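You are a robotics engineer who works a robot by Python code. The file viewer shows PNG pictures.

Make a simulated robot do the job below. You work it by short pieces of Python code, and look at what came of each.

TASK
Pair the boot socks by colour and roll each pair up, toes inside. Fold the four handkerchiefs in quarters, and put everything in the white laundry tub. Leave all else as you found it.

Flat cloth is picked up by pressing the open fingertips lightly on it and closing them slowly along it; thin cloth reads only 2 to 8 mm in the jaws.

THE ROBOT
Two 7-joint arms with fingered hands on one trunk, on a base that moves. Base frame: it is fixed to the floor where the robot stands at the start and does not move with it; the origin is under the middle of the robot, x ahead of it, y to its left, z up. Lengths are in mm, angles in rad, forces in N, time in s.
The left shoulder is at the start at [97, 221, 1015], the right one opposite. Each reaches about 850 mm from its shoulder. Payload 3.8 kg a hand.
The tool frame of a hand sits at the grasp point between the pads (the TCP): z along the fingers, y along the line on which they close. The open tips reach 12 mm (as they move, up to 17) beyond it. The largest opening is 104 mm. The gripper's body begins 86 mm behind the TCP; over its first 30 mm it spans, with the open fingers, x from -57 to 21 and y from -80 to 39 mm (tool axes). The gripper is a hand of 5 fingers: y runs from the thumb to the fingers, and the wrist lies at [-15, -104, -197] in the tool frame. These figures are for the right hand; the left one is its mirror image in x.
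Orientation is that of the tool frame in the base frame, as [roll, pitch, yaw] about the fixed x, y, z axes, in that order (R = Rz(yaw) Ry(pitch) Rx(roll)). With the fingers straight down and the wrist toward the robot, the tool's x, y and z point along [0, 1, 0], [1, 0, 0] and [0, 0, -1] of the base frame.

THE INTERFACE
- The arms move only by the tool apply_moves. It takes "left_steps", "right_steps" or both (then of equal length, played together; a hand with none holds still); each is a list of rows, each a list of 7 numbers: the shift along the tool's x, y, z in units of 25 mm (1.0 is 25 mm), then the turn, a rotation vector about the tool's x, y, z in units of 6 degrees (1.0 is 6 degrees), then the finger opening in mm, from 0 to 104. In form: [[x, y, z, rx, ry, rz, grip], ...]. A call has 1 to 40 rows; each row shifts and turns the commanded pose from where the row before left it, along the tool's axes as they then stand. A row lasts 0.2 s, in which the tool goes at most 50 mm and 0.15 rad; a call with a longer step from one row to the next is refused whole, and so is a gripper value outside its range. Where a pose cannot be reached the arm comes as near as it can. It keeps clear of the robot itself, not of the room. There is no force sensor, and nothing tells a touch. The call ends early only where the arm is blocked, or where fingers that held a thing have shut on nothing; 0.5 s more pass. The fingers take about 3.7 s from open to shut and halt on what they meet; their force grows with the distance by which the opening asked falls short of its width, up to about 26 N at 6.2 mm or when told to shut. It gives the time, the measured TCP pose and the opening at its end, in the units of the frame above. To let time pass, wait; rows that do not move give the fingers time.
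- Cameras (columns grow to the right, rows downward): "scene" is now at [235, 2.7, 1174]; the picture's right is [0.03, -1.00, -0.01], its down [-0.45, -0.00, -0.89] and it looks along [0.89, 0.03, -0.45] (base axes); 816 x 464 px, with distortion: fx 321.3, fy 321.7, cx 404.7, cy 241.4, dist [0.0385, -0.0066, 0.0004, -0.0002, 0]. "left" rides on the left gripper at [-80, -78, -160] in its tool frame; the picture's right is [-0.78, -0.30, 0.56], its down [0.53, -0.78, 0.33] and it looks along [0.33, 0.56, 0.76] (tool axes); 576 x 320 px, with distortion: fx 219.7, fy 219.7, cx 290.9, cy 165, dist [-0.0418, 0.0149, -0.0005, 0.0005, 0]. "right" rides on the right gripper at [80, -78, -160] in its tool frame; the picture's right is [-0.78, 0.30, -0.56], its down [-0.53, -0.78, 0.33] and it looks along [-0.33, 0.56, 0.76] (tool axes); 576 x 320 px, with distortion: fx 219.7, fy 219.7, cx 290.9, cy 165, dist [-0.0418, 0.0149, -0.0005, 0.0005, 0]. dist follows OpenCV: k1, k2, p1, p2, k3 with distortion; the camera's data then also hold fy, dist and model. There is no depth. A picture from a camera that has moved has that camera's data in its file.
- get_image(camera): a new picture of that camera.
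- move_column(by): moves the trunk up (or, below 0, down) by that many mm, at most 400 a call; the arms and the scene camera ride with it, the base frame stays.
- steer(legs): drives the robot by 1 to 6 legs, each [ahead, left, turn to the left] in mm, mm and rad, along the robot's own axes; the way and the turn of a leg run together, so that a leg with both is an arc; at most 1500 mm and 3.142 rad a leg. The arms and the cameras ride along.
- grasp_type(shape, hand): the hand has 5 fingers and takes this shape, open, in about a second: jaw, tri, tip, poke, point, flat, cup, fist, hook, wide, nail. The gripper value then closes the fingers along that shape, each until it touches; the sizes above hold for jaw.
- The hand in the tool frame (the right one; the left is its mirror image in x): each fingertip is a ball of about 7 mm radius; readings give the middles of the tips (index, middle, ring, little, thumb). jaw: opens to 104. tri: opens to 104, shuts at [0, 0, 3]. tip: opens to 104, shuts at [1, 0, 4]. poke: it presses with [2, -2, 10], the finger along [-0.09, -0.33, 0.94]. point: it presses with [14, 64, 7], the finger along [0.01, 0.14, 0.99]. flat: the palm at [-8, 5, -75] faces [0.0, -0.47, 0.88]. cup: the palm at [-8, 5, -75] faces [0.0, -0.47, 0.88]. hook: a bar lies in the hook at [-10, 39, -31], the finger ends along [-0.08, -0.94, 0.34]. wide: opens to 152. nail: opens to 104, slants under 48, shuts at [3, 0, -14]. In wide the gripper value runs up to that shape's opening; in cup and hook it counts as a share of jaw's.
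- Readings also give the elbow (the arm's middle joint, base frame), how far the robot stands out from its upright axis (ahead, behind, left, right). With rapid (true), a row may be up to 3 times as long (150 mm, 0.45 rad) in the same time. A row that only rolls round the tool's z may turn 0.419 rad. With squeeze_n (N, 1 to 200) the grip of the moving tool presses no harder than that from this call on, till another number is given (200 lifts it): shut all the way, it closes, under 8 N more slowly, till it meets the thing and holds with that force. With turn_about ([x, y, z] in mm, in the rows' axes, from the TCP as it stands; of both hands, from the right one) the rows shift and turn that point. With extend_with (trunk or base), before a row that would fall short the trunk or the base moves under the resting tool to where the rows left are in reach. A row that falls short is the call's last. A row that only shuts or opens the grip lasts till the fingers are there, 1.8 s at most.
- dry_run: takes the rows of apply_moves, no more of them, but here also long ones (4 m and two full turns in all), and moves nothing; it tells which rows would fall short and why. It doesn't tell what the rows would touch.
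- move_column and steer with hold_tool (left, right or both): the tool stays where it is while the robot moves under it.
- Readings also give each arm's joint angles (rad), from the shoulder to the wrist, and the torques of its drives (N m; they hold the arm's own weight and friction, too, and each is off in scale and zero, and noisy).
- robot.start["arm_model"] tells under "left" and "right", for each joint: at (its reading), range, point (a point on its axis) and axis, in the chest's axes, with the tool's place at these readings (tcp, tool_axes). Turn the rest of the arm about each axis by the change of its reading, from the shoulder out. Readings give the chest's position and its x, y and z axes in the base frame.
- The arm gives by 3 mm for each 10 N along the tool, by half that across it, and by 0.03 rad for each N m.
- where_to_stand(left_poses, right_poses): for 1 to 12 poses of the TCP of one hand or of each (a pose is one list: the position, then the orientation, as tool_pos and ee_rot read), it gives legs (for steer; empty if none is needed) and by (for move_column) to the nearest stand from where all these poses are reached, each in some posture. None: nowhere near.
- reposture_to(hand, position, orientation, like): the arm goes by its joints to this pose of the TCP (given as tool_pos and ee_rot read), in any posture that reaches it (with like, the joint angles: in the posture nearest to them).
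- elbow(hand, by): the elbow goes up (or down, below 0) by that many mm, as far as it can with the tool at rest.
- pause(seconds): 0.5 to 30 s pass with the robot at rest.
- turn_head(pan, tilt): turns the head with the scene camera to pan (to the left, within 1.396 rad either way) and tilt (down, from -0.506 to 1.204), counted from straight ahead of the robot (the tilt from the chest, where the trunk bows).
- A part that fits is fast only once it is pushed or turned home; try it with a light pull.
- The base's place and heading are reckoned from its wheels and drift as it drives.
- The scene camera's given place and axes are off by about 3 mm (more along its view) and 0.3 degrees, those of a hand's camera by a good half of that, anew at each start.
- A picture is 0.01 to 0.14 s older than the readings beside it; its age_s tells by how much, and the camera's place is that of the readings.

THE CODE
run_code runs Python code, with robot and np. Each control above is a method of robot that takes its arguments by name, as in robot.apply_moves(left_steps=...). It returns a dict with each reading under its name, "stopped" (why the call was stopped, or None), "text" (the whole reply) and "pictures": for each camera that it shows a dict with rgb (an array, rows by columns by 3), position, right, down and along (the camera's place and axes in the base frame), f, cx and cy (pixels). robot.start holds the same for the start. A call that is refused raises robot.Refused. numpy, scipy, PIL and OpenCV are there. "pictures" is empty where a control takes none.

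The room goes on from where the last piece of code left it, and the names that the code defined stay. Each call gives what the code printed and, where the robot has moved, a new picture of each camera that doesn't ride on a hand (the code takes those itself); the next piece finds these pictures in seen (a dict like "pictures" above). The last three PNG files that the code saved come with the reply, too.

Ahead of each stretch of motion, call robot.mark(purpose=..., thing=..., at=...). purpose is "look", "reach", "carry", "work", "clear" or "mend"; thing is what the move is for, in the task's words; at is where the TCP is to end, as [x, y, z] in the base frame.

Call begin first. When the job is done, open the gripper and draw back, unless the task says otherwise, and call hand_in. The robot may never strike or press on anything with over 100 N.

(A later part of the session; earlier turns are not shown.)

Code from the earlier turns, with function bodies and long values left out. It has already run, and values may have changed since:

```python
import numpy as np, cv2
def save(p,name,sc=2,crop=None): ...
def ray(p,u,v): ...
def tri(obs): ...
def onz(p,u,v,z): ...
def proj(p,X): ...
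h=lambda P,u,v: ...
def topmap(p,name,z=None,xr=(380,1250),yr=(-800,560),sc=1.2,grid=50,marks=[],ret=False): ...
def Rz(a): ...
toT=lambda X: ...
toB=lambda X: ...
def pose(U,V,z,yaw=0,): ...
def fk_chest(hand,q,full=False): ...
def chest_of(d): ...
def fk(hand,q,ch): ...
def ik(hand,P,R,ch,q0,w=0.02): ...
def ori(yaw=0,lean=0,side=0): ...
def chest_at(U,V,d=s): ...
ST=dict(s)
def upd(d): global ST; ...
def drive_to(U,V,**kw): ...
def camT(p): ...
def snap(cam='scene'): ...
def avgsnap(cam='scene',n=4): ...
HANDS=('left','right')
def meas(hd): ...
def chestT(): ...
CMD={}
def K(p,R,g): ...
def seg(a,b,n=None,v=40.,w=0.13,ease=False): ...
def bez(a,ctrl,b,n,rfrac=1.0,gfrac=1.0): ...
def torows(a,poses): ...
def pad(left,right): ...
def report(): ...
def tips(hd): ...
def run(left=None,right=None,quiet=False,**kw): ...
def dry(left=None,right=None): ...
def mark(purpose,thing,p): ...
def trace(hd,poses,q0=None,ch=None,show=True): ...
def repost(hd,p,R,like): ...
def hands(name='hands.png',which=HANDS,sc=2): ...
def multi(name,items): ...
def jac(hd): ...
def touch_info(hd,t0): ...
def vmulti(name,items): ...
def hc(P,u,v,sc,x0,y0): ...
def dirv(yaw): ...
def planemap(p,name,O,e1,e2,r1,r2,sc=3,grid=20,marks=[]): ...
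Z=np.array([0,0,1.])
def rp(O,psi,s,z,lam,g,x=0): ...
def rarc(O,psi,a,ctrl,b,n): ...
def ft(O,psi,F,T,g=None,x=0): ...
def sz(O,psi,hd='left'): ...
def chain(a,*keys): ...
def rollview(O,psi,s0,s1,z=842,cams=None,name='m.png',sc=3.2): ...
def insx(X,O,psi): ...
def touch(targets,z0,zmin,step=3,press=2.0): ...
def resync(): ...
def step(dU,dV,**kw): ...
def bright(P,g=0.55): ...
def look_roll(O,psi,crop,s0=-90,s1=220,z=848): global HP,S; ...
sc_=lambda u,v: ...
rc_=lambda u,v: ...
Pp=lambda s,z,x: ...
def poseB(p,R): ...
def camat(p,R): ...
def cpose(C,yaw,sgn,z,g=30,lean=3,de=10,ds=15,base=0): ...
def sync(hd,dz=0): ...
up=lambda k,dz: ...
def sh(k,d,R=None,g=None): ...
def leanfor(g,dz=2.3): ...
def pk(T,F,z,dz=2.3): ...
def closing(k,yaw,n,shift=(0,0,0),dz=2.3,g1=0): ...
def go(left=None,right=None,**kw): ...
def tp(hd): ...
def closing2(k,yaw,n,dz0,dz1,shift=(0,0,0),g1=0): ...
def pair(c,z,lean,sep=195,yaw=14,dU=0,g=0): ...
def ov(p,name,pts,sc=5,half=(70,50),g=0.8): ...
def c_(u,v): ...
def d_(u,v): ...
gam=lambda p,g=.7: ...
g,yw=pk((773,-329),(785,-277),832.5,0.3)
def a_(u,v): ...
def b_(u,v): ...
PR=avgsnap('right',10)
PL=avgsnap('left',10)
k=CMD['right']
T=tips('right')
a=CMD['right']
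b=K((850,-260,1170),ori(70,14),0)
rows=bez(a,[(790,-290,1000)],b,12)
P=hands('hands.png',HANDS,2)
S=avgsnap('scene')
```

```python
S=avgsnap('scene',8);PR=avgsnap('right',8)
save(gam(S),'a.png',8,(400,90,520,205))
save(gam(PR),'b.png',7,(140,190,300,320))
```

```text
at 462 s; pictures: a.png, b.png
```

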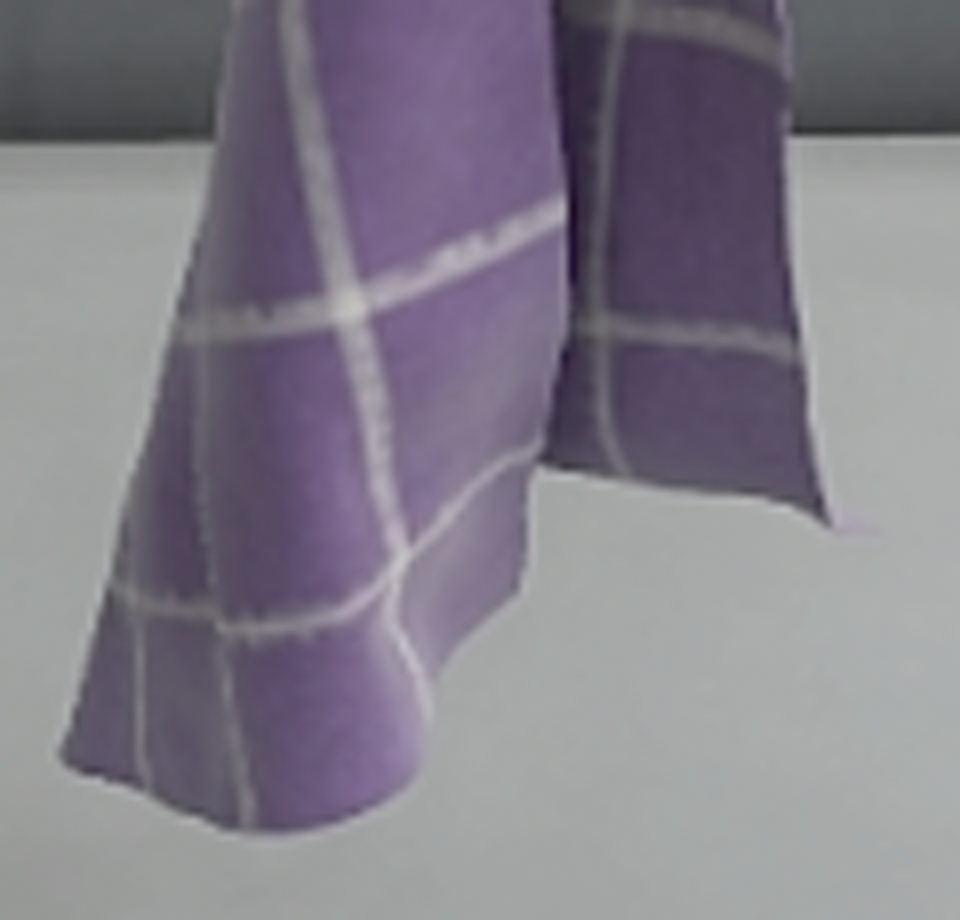

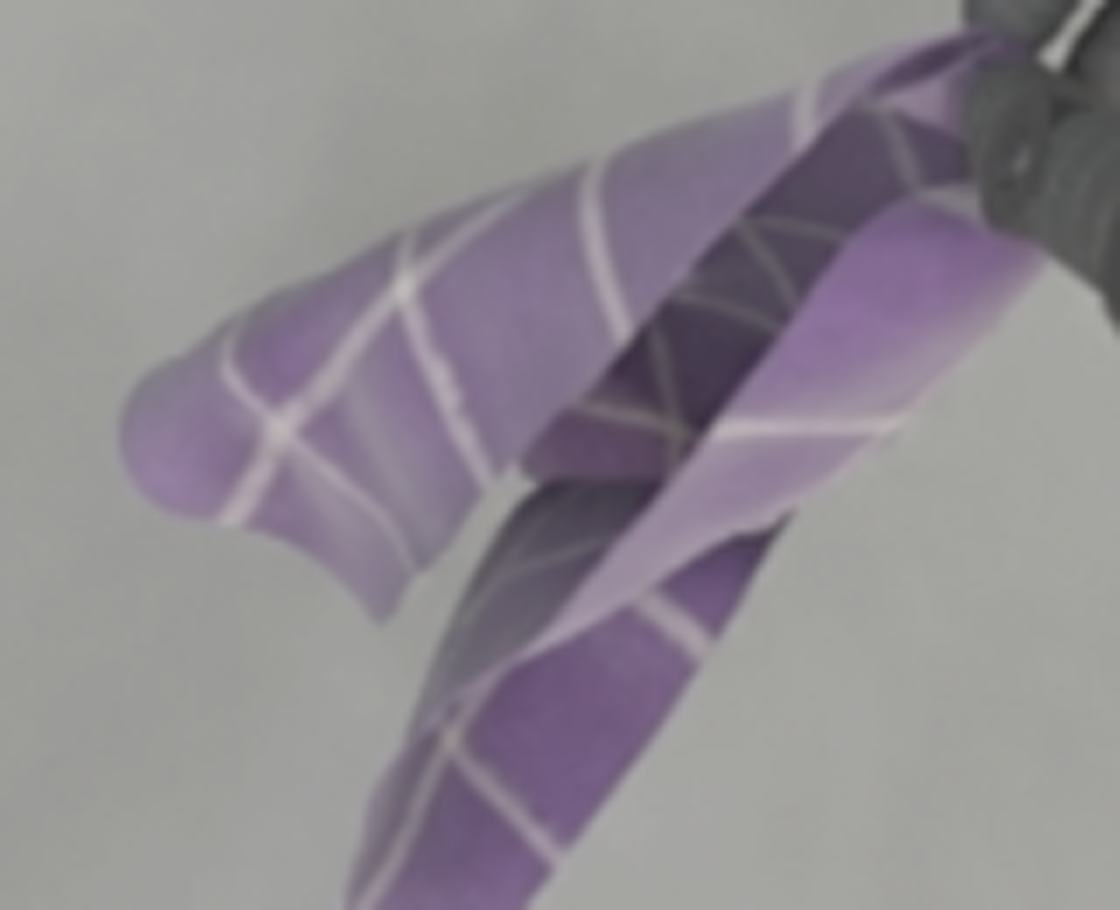

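```python
def a_(u,v):return (S,400+u/8-.5,90+v/8-.5)
def b_(u,v):return (PR,140+u/7-.5,190+v/7-.5)
pts={}
for n,o in dict(A=[a_(520,595),b_(382,625)],e1_213=[a_(543,445),b_(420,572)],e1_168=[a_(565,212),b_(492,485)],x=[a_(400,560),b_(280,430)],x168=[a_(348,305),b_(403,288)],e4=[a_(432,725),b_(230,522)]).items():
    X,r=tri(o);pts[n]=X;print(n,X.round(1),r)
S2=avgsnap('scene',8);print(np.abs(S2['rgb'].astype(int)-S['rgb'])[90:205,400:520].max())
save(gam(S2),'a.png',8,(400,90,520,205))
```

```text
A [ 834.5 -290.8  986.9] [1.2, 1.2]
e1_213 [ 828.9 -288.4 1022. ] [1.3, 1.3]
e1_168 [ 824.2 -284.3 1065.6] [1.1, 1.1]
x [ 804.7 -264.7 1018.3] [0.3, 0.3]
x168 [ 809.9 -252.9 1059.8] [0.3, 0.3]
e4 [ 806.3 -273.1  983.4] [1.5, 1.5]
3
at 462 s; pictures: a.png
```

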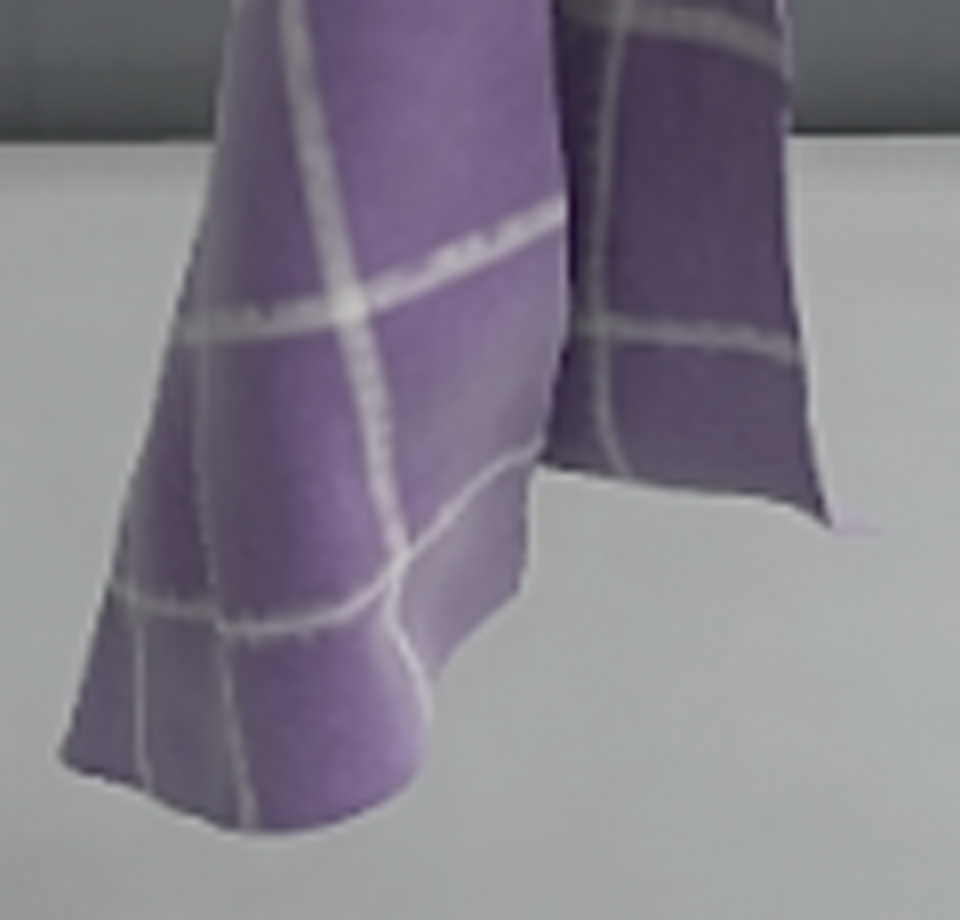

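```python
S=S2;PR=avgsnap('right',8)
save(gam(S),'a.png',5,(400,0,530,205))
save(gam(PR),'b.png',7,(140,190,300,320))
for n,o in dict(c168=[a_(788,65),b_(558,862)],x168=[a_(622,12),b_(452,745)],c213=[a_(802,358),b_(558,862)],x213=[a_(597,327),b_(452,745)],c168b=[a_(788,65),b_(705,650)]).items():
    X,r=tri(o);print(n,X.round(1),r)
for z in (930,950,970,990):print(onz(*a_(875,527),z).round(),onz(*a_(832,527),z).round(),onz(*a_(625,475),z).round(),onz(*a_(62,755),z).round())
```

```text
c168 [ 837.9 -325.4 1075.4] [8.6, 8.6]
x168 [ 820.1 -304.2 1090.1] [17.1, 17.1]
c213 [ 855.9 -333.7 1019.5] [2.9, 2.9]
x213 [ 838.2 -306.  1031.8] [9.2, 9.2]
c168b [ 850.7 -314.1 1076. ] [6.9, 6.9]
[ 922. -385.  930.] [ 922. -376.  930.] [ 940. -335.  930.] [ 855. -213.  930.]
[ 897. -375.  950.] [ 897. -366.  950.] [ 914. -328.  950.] [ 834. -213.  950.]
[ 872. -365.  970.] [ 872. -357.  970.] [ 888. -320.  970.] [ 813. -213.  970.]
[ 847. -355.  990.] [ 847. -347.  990.] [ 862. -313.  990.] [ 791. -212.  990.]
at 462 s; pictures: a.png, b.png
```

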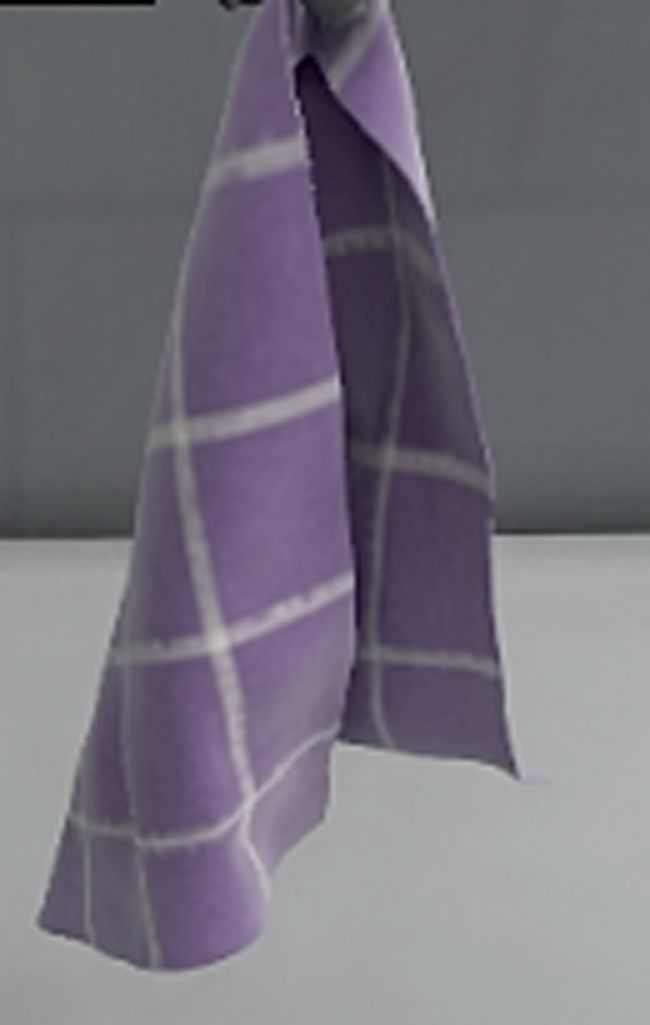

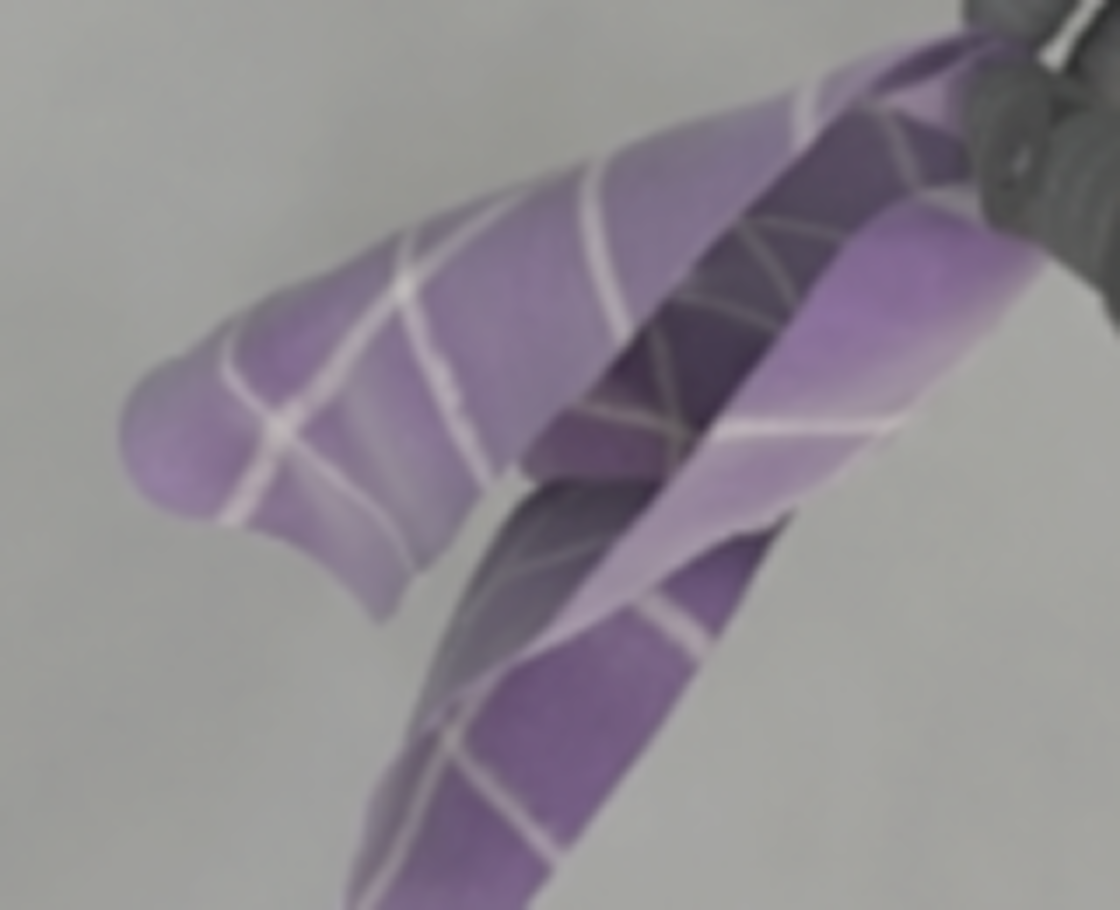

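```python
PL=avgsnap('left',8);save(gam(PL,.6),'a.png',8,(290,0,420,50))
for u,v in [(322,7),(345,6),(364,0)]:
    o,d=ray(PL,u,v)
    print([ (o+d*(V-o[1])/d[1]).round() for V in (-210,-260,-310,-360)])
print(PL['position'],S['position'])
```

```text
[array([ 926., -210.,  934.]), array([ 970., -260.,  898.]), array([1014., -310.,  862.]), array([1058., -360.,  826.])]
[array([ 897., -210.,  928.]), array([ 934., -260.,  891.]), array([ 971., -310.,  853.]), array([1008., -360.,  816.])]
[array([ 874., -210.,  930.]), array([ 905., -260.,  893.]), array([ 937., -310.,  856.]), array([ 968., -360.,  819.])]
[ 738.88290739    3.43935454 1088.1       ] [ 482.74183391 -206.76837717 1280.1       ]
at 462 s; pictures: a.png
```

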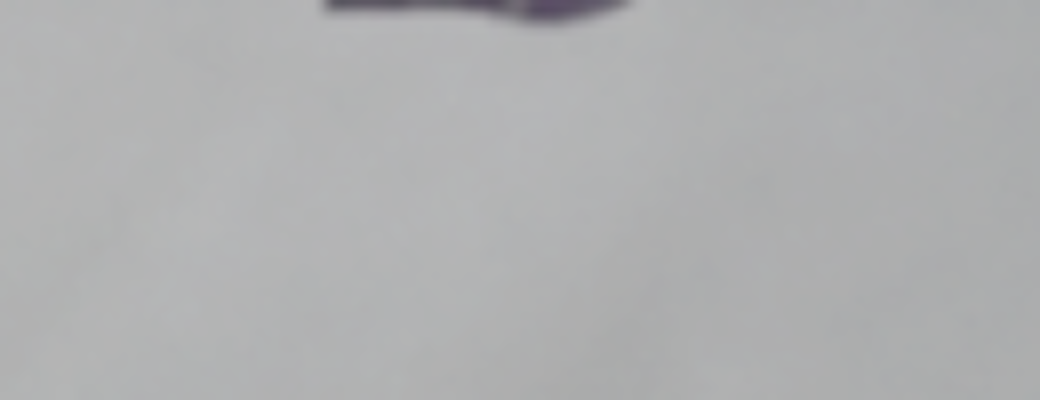

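```python
print([ (j['range']) for j in robot.start['arm_model']['right']['joints']] if 'joints' in robot.start['arm_model']['right'] else robot.start['arm_model']['right'])
a=CMD['right']
for p,yw_,ln in [((930,-330,1190),-40,14),((930,-330,1190),-40,30),((900,-400,1190),-50,25),((900,-400,1190),-70,25),((950,-280,1190),-30,30)]:
    b=K(p,ori(yw_,ln),0);rows=seg(a,b,18);print(p,yw_,ln);d=dry(right=rows)
```

```text
{'at': [0.55292, 2.0649, 0.40177, 2.24624, 1.90747, -1.26275, 0.82362], 'range': [[-1.15192, 2.96706], [-0.40143, 2.56563], [-2.56563, 2.56563], [0.03491, 2.51327], [-2.86234, 2.86234], [-2.00713, 2.00713], [-3.00197, 3.00197]], 'point': [[39.7, -152.1, 0.2], [39.7, -221.1, 0.2], [17.8, -298.2, 35.5], [-15.3, -472.7, 141.0], [55.8, -416.6, 201.8], [195.4, -261.6, 280.7], [240.2, -261.7, 248.8]], 'axis': [[0.0, -1.0, 0.0], [-0.8509, 0.0, -0.5254], [-0.2492, -0.8804, 0.4035], [-0.7584, 0.4365, 0.484], [0.6258, 0.6952, 0.3536], [0.4225, -0.6833, 0.5955], [0.8145, -0.0021, -0.5802]], 'slides': [False, False, False, False, False, False, False], 'tcp': [354.5, -246.9, 124.1], 'tool_axes': [[0.0046, 1.0, 0.0029], [0.9535, -0.0053, 0.3013], [0.3013, 0.0014, -0.9535]]}
(930, -330, 1190) -40 14
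every row is in reach
right fingertips at the last pose, as now bent (base frame): [[989.0, -132.0, 1190.0], [982.0, -147.0, 1190.0], [970.0, -160.0, 1192.0], [962.0, -173.0, 1204.0], [975.0, -130.0, 1188.0]]
(930, -330, 1190) -40 30
every row is in reach
right fingertips at the last pose, as now bent (base frame): [[989.0, -132.0, 1193.0], [982.0, -147.0, 1193.0], [970.0, -160.0, 1194.0], [959.0, -171.0, 1205.0], [975.0, -130.0, 1187.0]]
(900, -400, 1190) -50 25
every row is in reach
right fingertips at the last pose, as now bent (base frame): [[974.0, -209.0, 1192.0], [965.0, -223.0, 1192.0], [950.0, -233.0, 1193.0], [938.0, -243.0, 1205.0], [961.0, -204.0, 1188.0]]
(900, -400, 1190) -70 25
every row is in reach
right fingertips at the last pose, as now bent (base frame): [[973.0, -213.0, 1192.0], [959.0, -222.0, 1192.0], [942.0, -227.0, 1193.0], [927.0, -232.0, 1205.0], [962.0, -204.0, 1188.0]]
(950, -280, 1190) -30 30
every row is in reach
right fingertips at the last pose, as now bent (base frame): [[998.0, -77.0, 1193.0], [994.0, -93.0, 1193.0], [984.0, -108.0, 1194.0], [975.0, -121.0, 1205.0], [984.0, -77.0, 1188.0]]
at 462 s; pictures: scene
```

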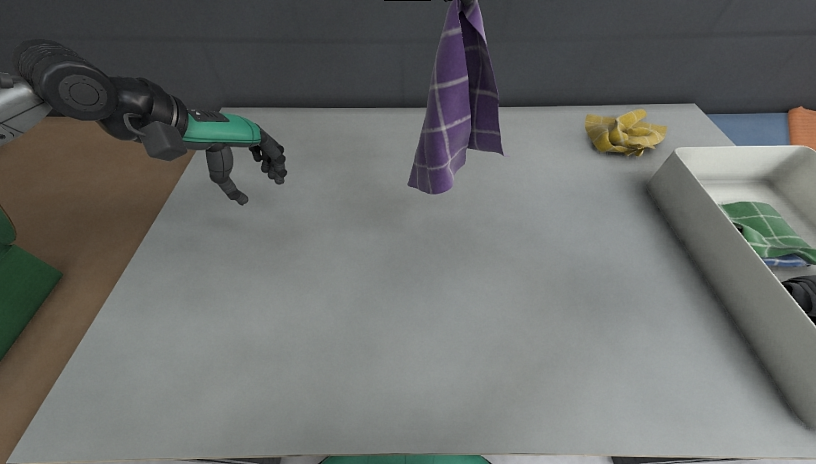

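```python
a=CMD['right'];b=K((910,-270,1190),ori(-60,14),0)
Rr=[K(a[0]+(b[0]-a[0])*t,ori(70-130*t,14),0) for t in [(i/22)**2*(3-2*i/22)*.5+.5*i/22 for i in range(1,23)]]
l=CMD['left'];lb=K((775,-115,1020),ori(22,0,-45),50)
Lr=seg(l,lb,22)
o=trace('left',Lr[3::6]);o=trace('right',Rr[3::6])
mark('reach','purple handkerchief',lb[0])
dry(left=Lr,right=Rr);
```

```text
[836.  -9. 946.] e 0 0 q [ 0.99  1.25 -0.85  2.08  1.34 -0.98  0.3 ] margin 0.43 elbow [ 495.  284. 1096.]
[816. -44. 971.] e 0 0 q [ 0.93  1.32 -0.81  2.26  1.19 -0.89  0.84] margin 0.26 elbow [ 478.  292. 1105.]
[795. -80. 995.] e 0 0 q [ 0.86  1.33 -0.75  2.44  0.93 -0.94  1.44] margin 0.08 elbow [ 473.  293. 1102.]
[ 775. -115. 1020.] e 17 4 q [ 0.95  1.17 -0.8   2.49  0.8  -1.17  1.89] margin 0.02 elbow [ 509.  275. 1080.]
[ 858. -261. 1173.] e 0 0 q [ 1.52  0.69 -0.79  1.81  1.47 -1.37  0.12] margin 0.64 elbow [ 631. -598. 1133.]
[ 877. -264. 1179.] e 0 0 q [ 1.65  0.58 -0.93  1.91  0.96 -1.65  0.87] margin 0.36 elbow [ 650. -570. 1159.]
[ 896. -268. 1185.] e 0 0 q [ 2.01  0.35 -1.35  1.61  0.94 -1.99  1.52] margin 0.02 elbow [ 662. -501. 1246.]
[ 910. -270. 1190.] e 0 0 q [ 2.34  0.05 -1.86  1.17  1.41 -1.99  1.87] margin 0.02 elbow [ 634. -416. 1322.]
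left hand would fall short: row 20, 21, 22 (row 20: joint 4 at its end (1 is at the shoulder); short by 9.0 mm and 0.07 rad; the last pose is in reach with the trunk moved by 100.0 mm; with extend_with the robot looks for a place from which the rows are in reach)
left fingertips at the last pose, as now bent (base frame): [[811.0, 58.0, 1021.0], [804.0, 68.0, 1009.0], [797.0, 81.0, 1000.0], [787.0, 97.0, 997.0], [757.0, 28.0, 1017.0]]
right fingertips at the last pose, as now bent (base frame): [[957.0, -82.0, 1190.0], [945.0, -94.0, 1190.0], [929.0, -102.0, 1192.0], [918.0, -111.0, 1204.0], [944.0, -74.0, 1189.0]]
at 462 s; pictures: scene
```

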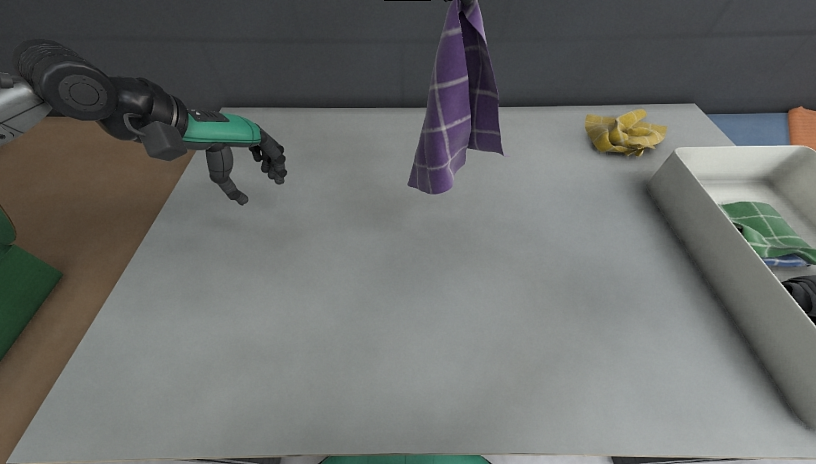

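```python
a=CMD['right']
def rot_path(p,y1,l1,n=22,y0=70,l0=14):
    return [K(a[0]+(np.array(p)-a[0])*t,ori(y0+(y1-y0)*t,l0+(l1-l0)*t),0) for t in [(i/n)**2*(3-2*i/n)*.5+.5*i/n for i in range(1,n+1)]]
Rr=rot_path((955,-310,1155),-55,26)
lb=K((815,-165,985),ori(22,0,-42),50);Lr=seg(l,lb,22)
o=trace('left',Lr[3::6]);o=trace('right',Rr[3::3])
dry(left=Lr,right=Rr);
```

```text
[844. -18. 940.] e 0 0 q [ 1.    1.2  -0.86  2.06  1.29 -1.    0.32] margin 0.46 elbow [ 507.  278. 1087.]
[834. -67. 955.] e 0 0 q [ 0.93  1.16 -0.82  2.19  1.06 -0.99  0.86] margin 0.32 elbow [ 509.  273. 1074.]
[ 825. -116.  970.] e 0 0 q [ 0.85  1.04 -0.78  2.32  0.76 -1.11  1.39] margin 0.2 elbow [ 522.  255. 1044.]
[ 815. -165.  985.] e 0 0 q [ 0.81  0.82 -0.81  2.39  0.46 -1.37  1.83] margin 0.12 elbow [ 548.  212. 1000.]
[ 864. -267. 1168.] e 0 0 q [ 1.49  0.71 -0.78  1.81  1.48 -1.33  0.08] margin 0.68 elbow [ 626. -603. 1126.]
[ 879. -274. 1166.] e 0 0 q [ 1.5   0.73 -0.82  1.92  1.2  -1.35  0.44] margin 0.59 elbow [ 624. -607. 1128.]
[ 897. -282. 1163.] e 0 0 q [ 1.55  0.67 -0.9   1.97  0.89 -1.51  0.81] margin 0.5 elbow [ 635. -592. 1135.]
[ 914. -291. 1161.] e 0 0 q [ 1.61  0.55 -1.02  1.91  0.63 -1.75  1.09] margin 0.26 elbow [ 655. -560. 1147.]
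[ 931. -299. 1158.] e 0 0 q [ 1.68  0.4  -1.13  1.74  0.46 -1.97  1.29] margin 0.04 elbow [ 672. -518. 1161.]
[ 945. -305. 1156.] e 0 0 q [ 2.    0.3  -1.55  1.51  0.76 -1.99  1.65] margin 0.02 elbow [ 667. -489. 1240.]
[ 955. -310. 1155.] e 0 0 q [ 2.14  0.16 -1.77  1.29  0.96 -1.99  1.79] margin 0.02 elbow [ 661. -447. 1272.]
every row is in reach
left fingertips at the last pose, as now bent (base frame): [[860.0, 17.0, 986.0], [853.0, 28.0, 974.0], [846.0, 41.0, 966.0], [836.0, 57.0, 965.0], [807.0, -13.0, 982.0]]
right fingertips at the last pose, as now bent (base frame): [[1009.0, -110.0, 1157.0], [998.0, -123.0, 1157.0], [983.0, -133.0, 1158.0], [970.0, -141.0, 1170.0], [996.0, -105.0, 1152.0]]
at 462 s; pictures: scene
```

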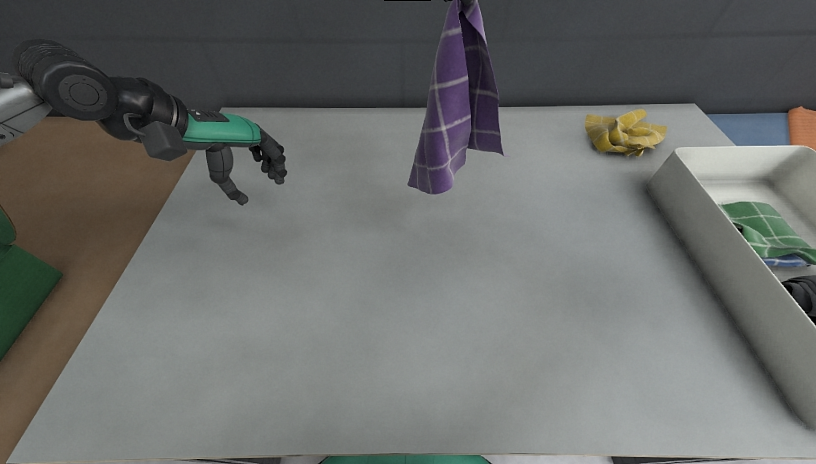

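```python
n=20
Rr=[K(a[0]+(np.array((955,-325,1155))-a[0])*t,ori(70-115*t,14+10*t,10*t),0) for t in [(i/n)**2*(3-2*i/n)*.5+.5*i/n for i in range(1,n+1)]]
lb=K((815,-190,985),ori(22,0,-42),50);Lr=seg(l,lb,n)
o=trace('right',Rr[3::4])
mark('reach','purple handkerchief',lb[0])
go(left=Lr,right=Rr)
upd(robot.pause(seconds=1.0))
P=hands('hands.png',HANDS,2);S=avgsnap('scene');save(S,'a.png',3,(300,0,620,280))
```

```text
[ 866. -270. 1168.] e 0 0 q [ 1.49  0.71 -0.77  1.8   1.49 -1.33  0.08] margin 0.68 elbow [ 625. -604. 1125.]
[ 889. -284. 1164.] e 0 0 q [ 1.49  0.74 -0.81  1.92  1.13 -1.36  0.57] margin 0.59 elbow [ 622. -609. 1125.]
[ 916. -301. 1161.] e 0 0 q [ 1.53  0.65 -0.92  1.95  0.74 -1.59  1.03] margin 0.42 elbow [ 638. -587. 1131.]
[ 939. -315. 1157.] e 0 0 q [ 1.6   0.5  -1.05  1.82  0.48 -1.86  1.33] margin 0.15 elbow [ 661. -547. 1143.]
[ 955. -325. 1155.] e 0 0 q [ 1.74  0.41 -1.24  1.64  0.47 -1.99  1.57] margin 0.02 elbow [ 671. -520. 1176.]
left p [ 815.1 -190.   983.5] err [ 0.1 -0.  -1.5] rot [ 0.1 -0.1 -0.1] open 49.0 q [ 0.88  0.74 -0.9   2.36  0.41 -1.41  1.87] elb [568. 193. 998.]
right p [ 955.1 -325.9 1155.8] err [ 0.1 -0.9  0.8] rot [ 0.1  0.1 -0.1] open 6.8 q [ 1.71  0.4  -1.19  1.64  0.42 -2.    1.54] elb [ 672. -517. 1167.]
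at 468 s; pictures: scene, hands.png, a.png
```

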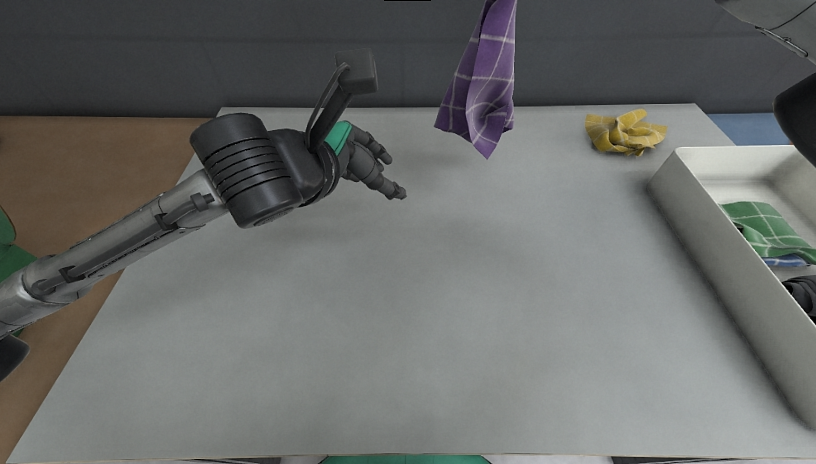

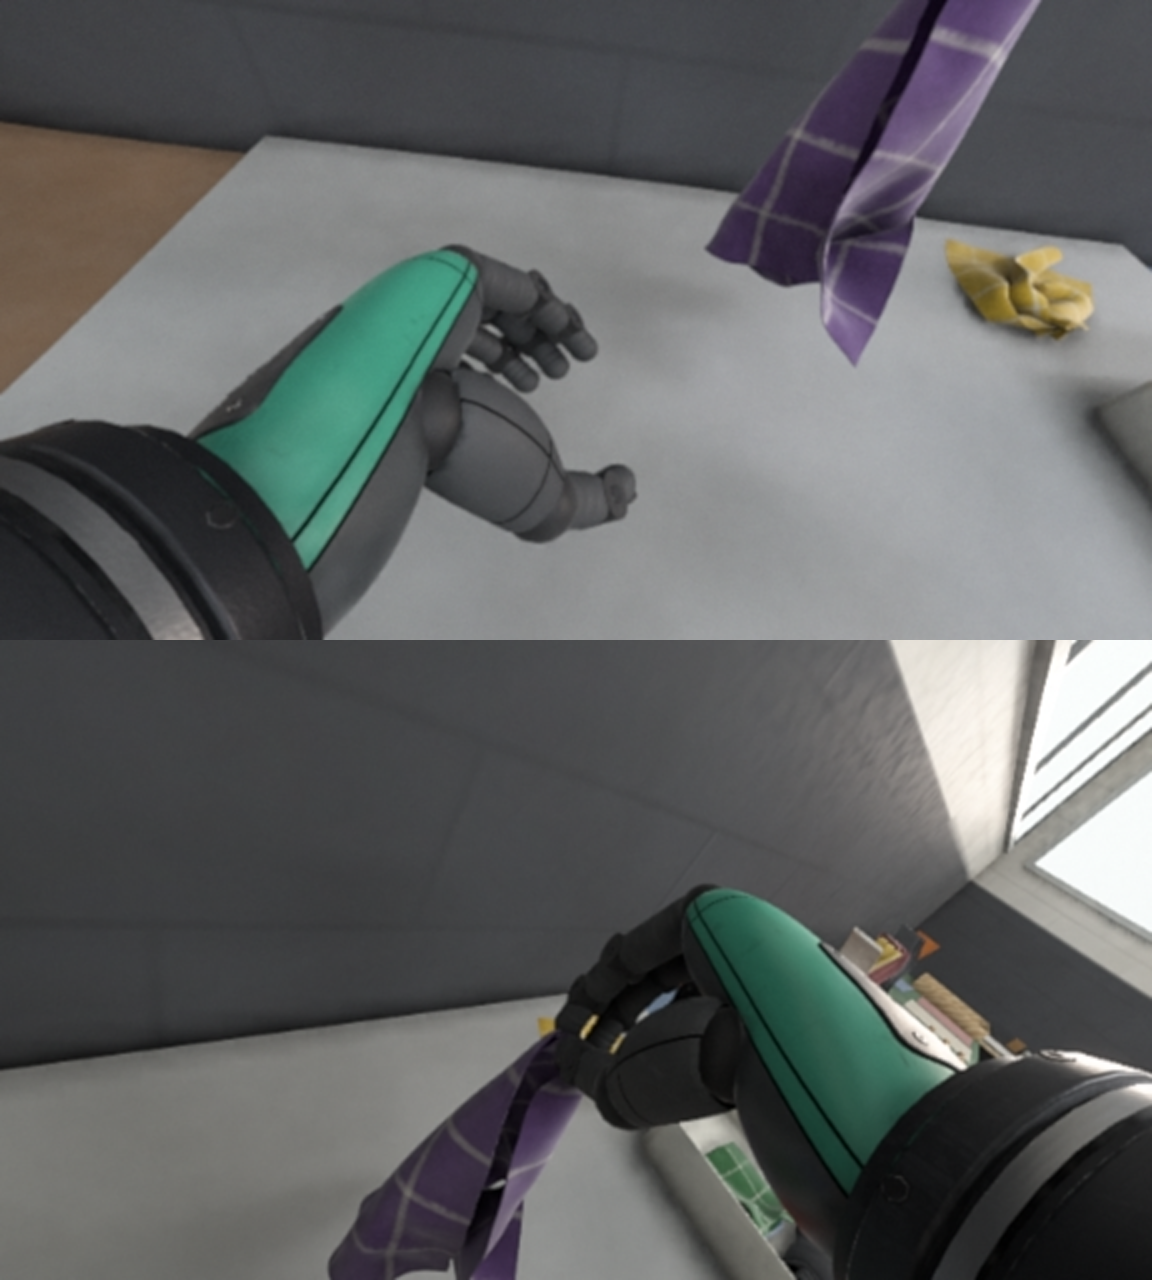

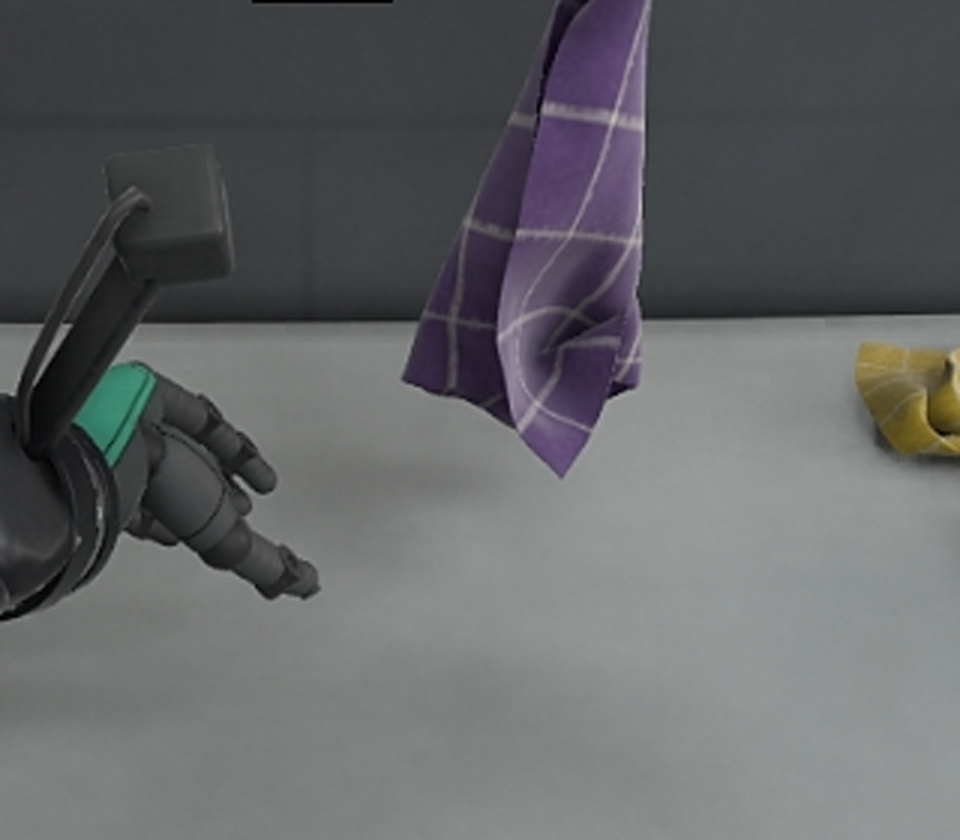

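```python
S=avgsnap('scene',6);PL=avgsnap('left',6)
save(gam(S),'a.png',10,(425,70,525,170))
save(gam(PL),'b.png',8,(345,70,475,190))
```

```text
at 468 s; pictures: a.png, b.png
```

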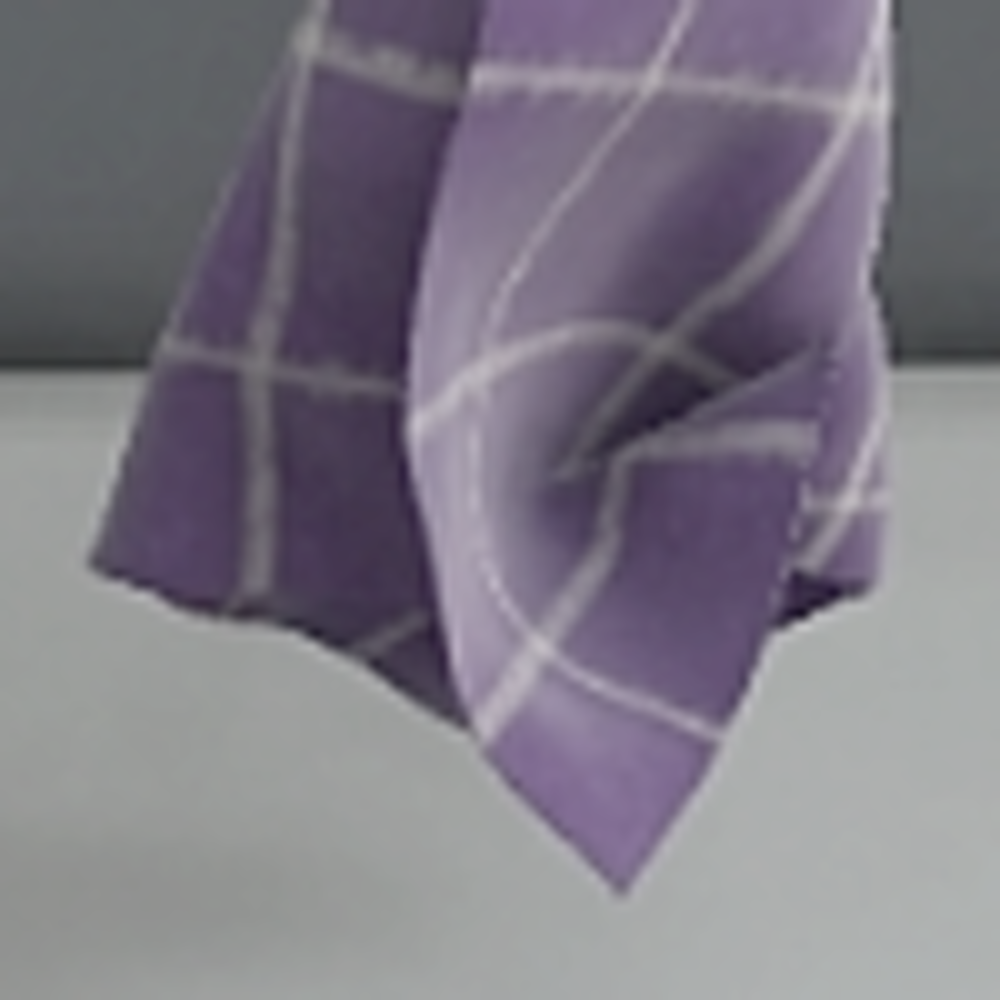

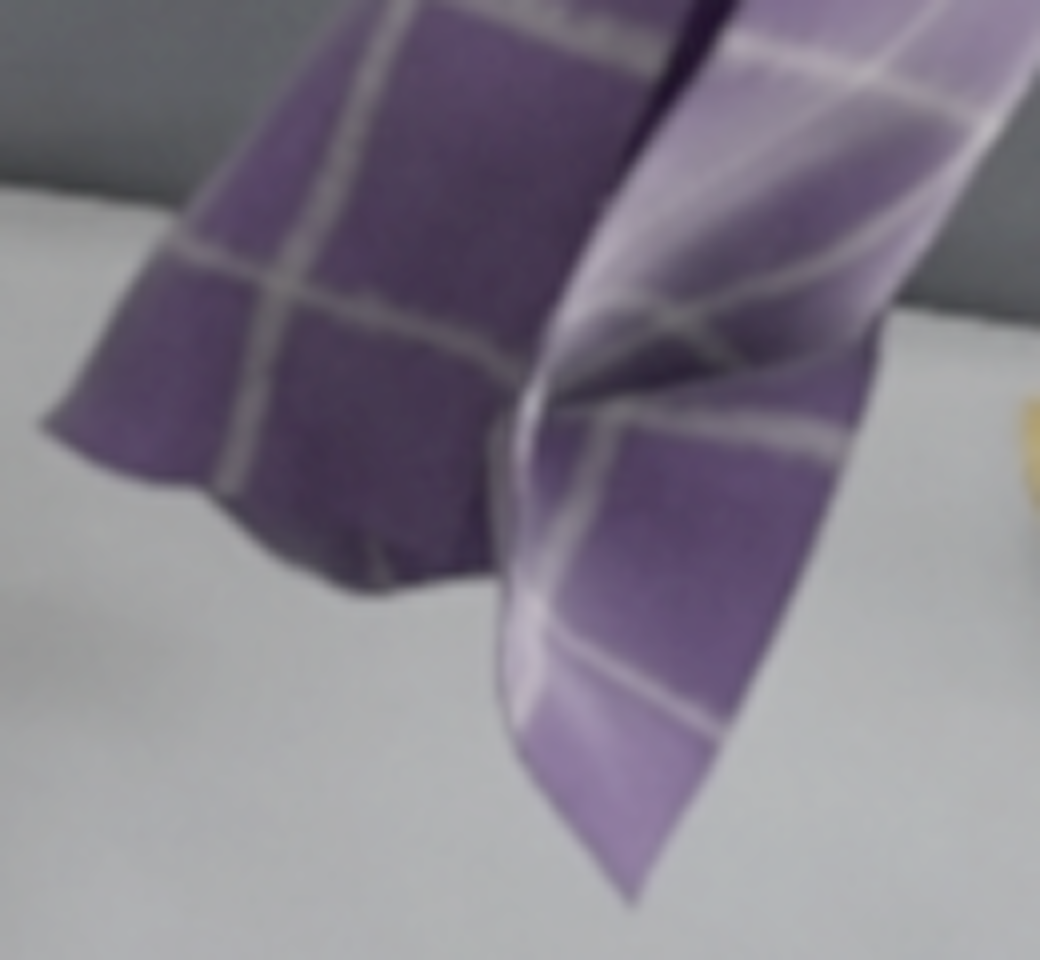

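```python
def a_(u,v):return (S,425+u/10-.5,70+v/10-.5)
def b_(u,v):return (PL,345+u/8-.5,70+v/8-.5)
pts={}
for n,o in dict(D=[a_(622,900),b_(632,912)],e2=[a_(482,742),b_(518,738)],e3=[a_(722,742),b_(724,738)],x=[a_(545,652),b_(545,622)],e3b=[a_(820,437),b_(845,447)],e2b=[a_(410,432),b_(528,400)],x2=[a_(620,452),b_(610,412)],e2c=[a_(470,75),b_(728,42)],xA=[a_(260,368),b_(283,288)],lo=[a_(88,568),b_(40,425)]).items():
    X,r=tri(o);pts[n]=X;print(n,X.round(1),r)
nrm=np.cross(pts['e2']-pts['D'],pts['e3']-pts['D']);nrm/=np.linalg.norm(nrm);print(nrm)
dg=(pts['e2']+pts['e3'])/2-pts['D'];print(dg/np.linalg.norm(dg))
```

```text
D [ 868.3 -332.3  966.1] [0.7, 0.7]
e2 [ 882.5 -310.1  983.5] [0.4, 0.4]
e3 [ 896.1 -350.3  973.6] [0.9, 0.9]
x [ 910.4 -324.1  979. ] [0.3, 0.3]
e3b [ 933.  -364.9 1000.5] [0.5, 0.5]
e2b [ 904.6 -296.5 1020.6] [1.4, 1.4]
x2 [ 948.2 -339.4  989.2] [0.7, 0.7]
e2c [ 913.5 -298.1 1065.5] [0.9, 0.9]
xA [ 949.9 -281.1 1002.3] [0.3, 0.3]
lo [ 963.8 -258.6  958.6] [0.5, 0.5]
[ 0.44841136  0.35320782 -0.82107946]
[0.85872467 0.08467101 0.50539367]
at 468 s; pictures: none, as the robot has not moved
```

```python
def Rzy(z,y):
    z=np.array(z,float);z/=np.linalg.norm(z);y=np.array(y,float);y=y-z*(y@z);y/=np.linalg.norm(y);return np.stack([np.cross(y,z),y,z],1)
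def zdir(h,p): return np.cos(np.radians(p))*dirv(h)+np.sin(np.radians(p))*Z
Pp=np.array([893,-330,977.])
for h,p,r in [(-25,-8,50),(-25,-5,35),(-35,-8,45),(-15,-8,45)]:
    z=zdir(h,p);R=Rzy(z,zdir(h+90,-r));g=K(Pp-3*z,R,50);pre=K(Pp-48*z,R,50)
    rows=bez(CMD['left'],[pre[0]-15*z],pre,10)+seg(pre,g,2)
    print(h,p,r);o=trace('left',rows,show=False);print(o[-1][0].round(2),o[-1][1]);dry(left=rows)
```

```text
-25 -8 50
[ 0.49 -0.33 -0.81  1.7  -0.68 -1.5   2.98] 0.0032723819788412975
left hand would fall short: row 11, 12 (row 11: the arm would meet the robot's body; short by 23.0 mm and 0.017 rad; another posture of the arm reaches the last pose; with extend_with the robot looks for a place from which the rows are in reach)
left fingertips at the last pose, as now bent (base frame): [[946.0, -114.0, 956.0], [941.0, -127.0, 945.0], [933.0, -138.0, 935.0], [918.0, -145.0, 925.0], [940.0, -160.0, 1001.0]]
-25 -5 35
[ 0.55 -0.22 -0.94  1.67 -0.78 -1.48  2.98] 0.0035266862619108674
every row is in reach
left fingertips at the last pose, as now bent (base frame): [[948.0, -110.0, 963.0], [945.0, -119.0, 949.0], [937.0, -127.0, 936.0], [923.0, -131.0, 923.0], [937.0, -165.0, 995.0]]
-35 -8 45
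[ 0.65 -0.08 -0.93  1.8  -0.39 -1.5   2.98] 0.0040424861824334074
every row is in reach
left fingertips at the last pose, as now bent (base frame): [[951.0, -114.0, 958.0], [945.0, -124.0, 946.0], [935.0, -133.0, 935.0], [919.0, -136.0, 924.0], [935.0, -161.0, 999.0]]
-15 -8 45
[ 0.49 -0.38 -0.82  1.63 -0.84 -1.56  2.98] 8.203696150370684
left hand would fall short: row 10, 11, 12 (row 10: the arm would meet the robot's body; short by 11.0 mm and 0.14 rad; another posture of the arm reaches the last pose; with extend_with the robot looks for a place from which the rows are in reach)
left fingertips at the last pose, as now bent (base frame): [[942.0, -112.0, 958.0], [939.0, -124.0, 946.0], [933.0, -136.0, 935.0], [919.0, -144.0, 924.0], [943.0, -162.0, 999.0]]
at 468 s; pictures: scene
```

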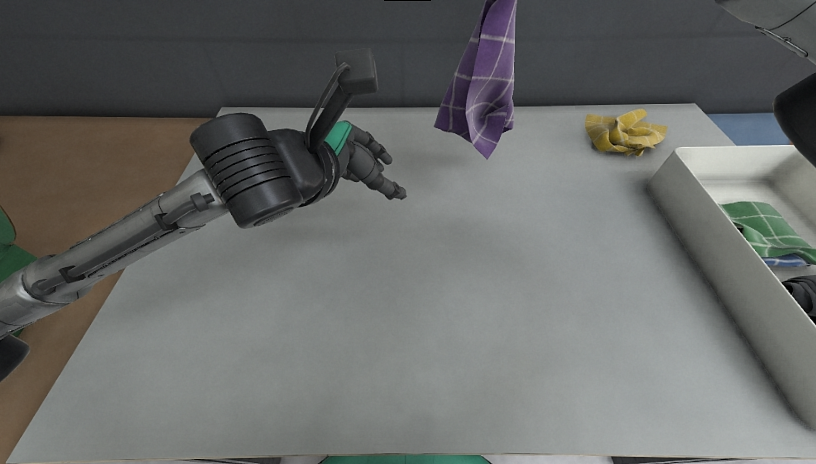

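```python
for h,p,r in [(-40,-8,40),(-45,-8,45),(-45,-12,40),(-50,-8,45)]:
    z=zdir(h,p);R=Rzy(z,zdir(h+90,-r));g=K(Pp-3*z,R,50);pre=K(Pp-48*z,R,50)
    rows=bez(CMD['left'],[pre[0]-15*z],pre,10)+seg(pre,g,2)
    o=trace('left',rows,show=False);q=o[-1][0];print(h,p,r,q.round(2),fk('left',q,chestT())[2][3].round(),np.degrees(np.arccos(R[:,1]@nrm)).round(), 'e2,e3 in tool',((pts['e2']-Pp)@R).round(),((pts['e3']-Pp)@R).round(),((pts['D']-Pp)@R).round(),((pts['e2b']-Pp)@R).round())
```

```text
-40 -8 40 [ 0.69  0.01 -0.97  1.84 -0.33 -1.45  2.93] [565.  -7. 916.] 20.0 e2,e3 in tool [ -8.   4. -22.] [ 10. -10.  16.] [ 21.  -5. -16.] [-53.  -1. -19.]
-45 -8 45 [ 0.68  0.04 -0.91  1.87 -0.19 -1.4   2.89] [564.   3. 915.] 14.0 e2,e3 in tool [ -7.   2. -22.] [ 9. -8. 17.] [ 23.  -4. -14.] [-52.  -6. -21.]
-45 -12 40 [ 0.73  0.05 -0.95  1.86 -0.19 -1.46  2.83] [575.   3. 923.] 20.0 e2,e3 in tool [ -6.   4. -22.] [ 8. -9. 17.] [ 23.  -6. -13.] [-51.  -0. -24.]
-50 -8 45 [ 0.68  0.08 -0.89  1.9  -0.09 -1.34  2.82] [564.  16. 914.] 13.0 e2,e3 in tool [ -6.   1. -23.] [ 8. -7. 18.] [ 23.  -6. -13.] [-50.  -7. -24.]
at 468 s; pictures: none, as the robot has not moved
```

```python
h,p,r=-42,-12,42
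z=zdir(h,p);R=Rzy(z,zdir(h+90,-r));g=K(Pp-3*z,R,44);pre=K(Pp-50*z,R,48)
rows=bez(CMD['left'],[pre[0]-12*z],pre,8)+seg(pre,g,3)
mark('reach','purple handkerchief',g[0])
go(left=rows)
PL=avgsnap('left',4);S=avgsnap('scene',4)
T=tips('left');print(tp('left'))
print(ov(S,'a.png',T,7,(80,60)),ov(PL,'b.png',T,6,(90,70)))
```

```text
left p [ 891.3 -328.1  977.1] err [ 0.5 -0.1 -0.5] rot [ 0.1 -0.3 -0. ] open 43.9 q [ 0.73  0.01 -0.95  1.84 -0.23 -1.5   2.88] elb [574.  -7. 922.]
right p [ 955.1 -325.9 1155.9] err [ 0.1 -0.9  0.9] rot [ 0.1  0.1 -0. ] open 6.8 q [ 1.71  0.4  -1.19  1.64  0.42 -2.    1.54] elb [ 672. -517. 1167.]
[[908.7, -310.4, 963.0], [899.1, -316.3, 949.6], [880.8, -349.4, 995.7]]
(np.int64(397), np.int64(95)) (np.int64(188), np.int64(128))
at 470 s; pictures: scene, a.png, b.png
```

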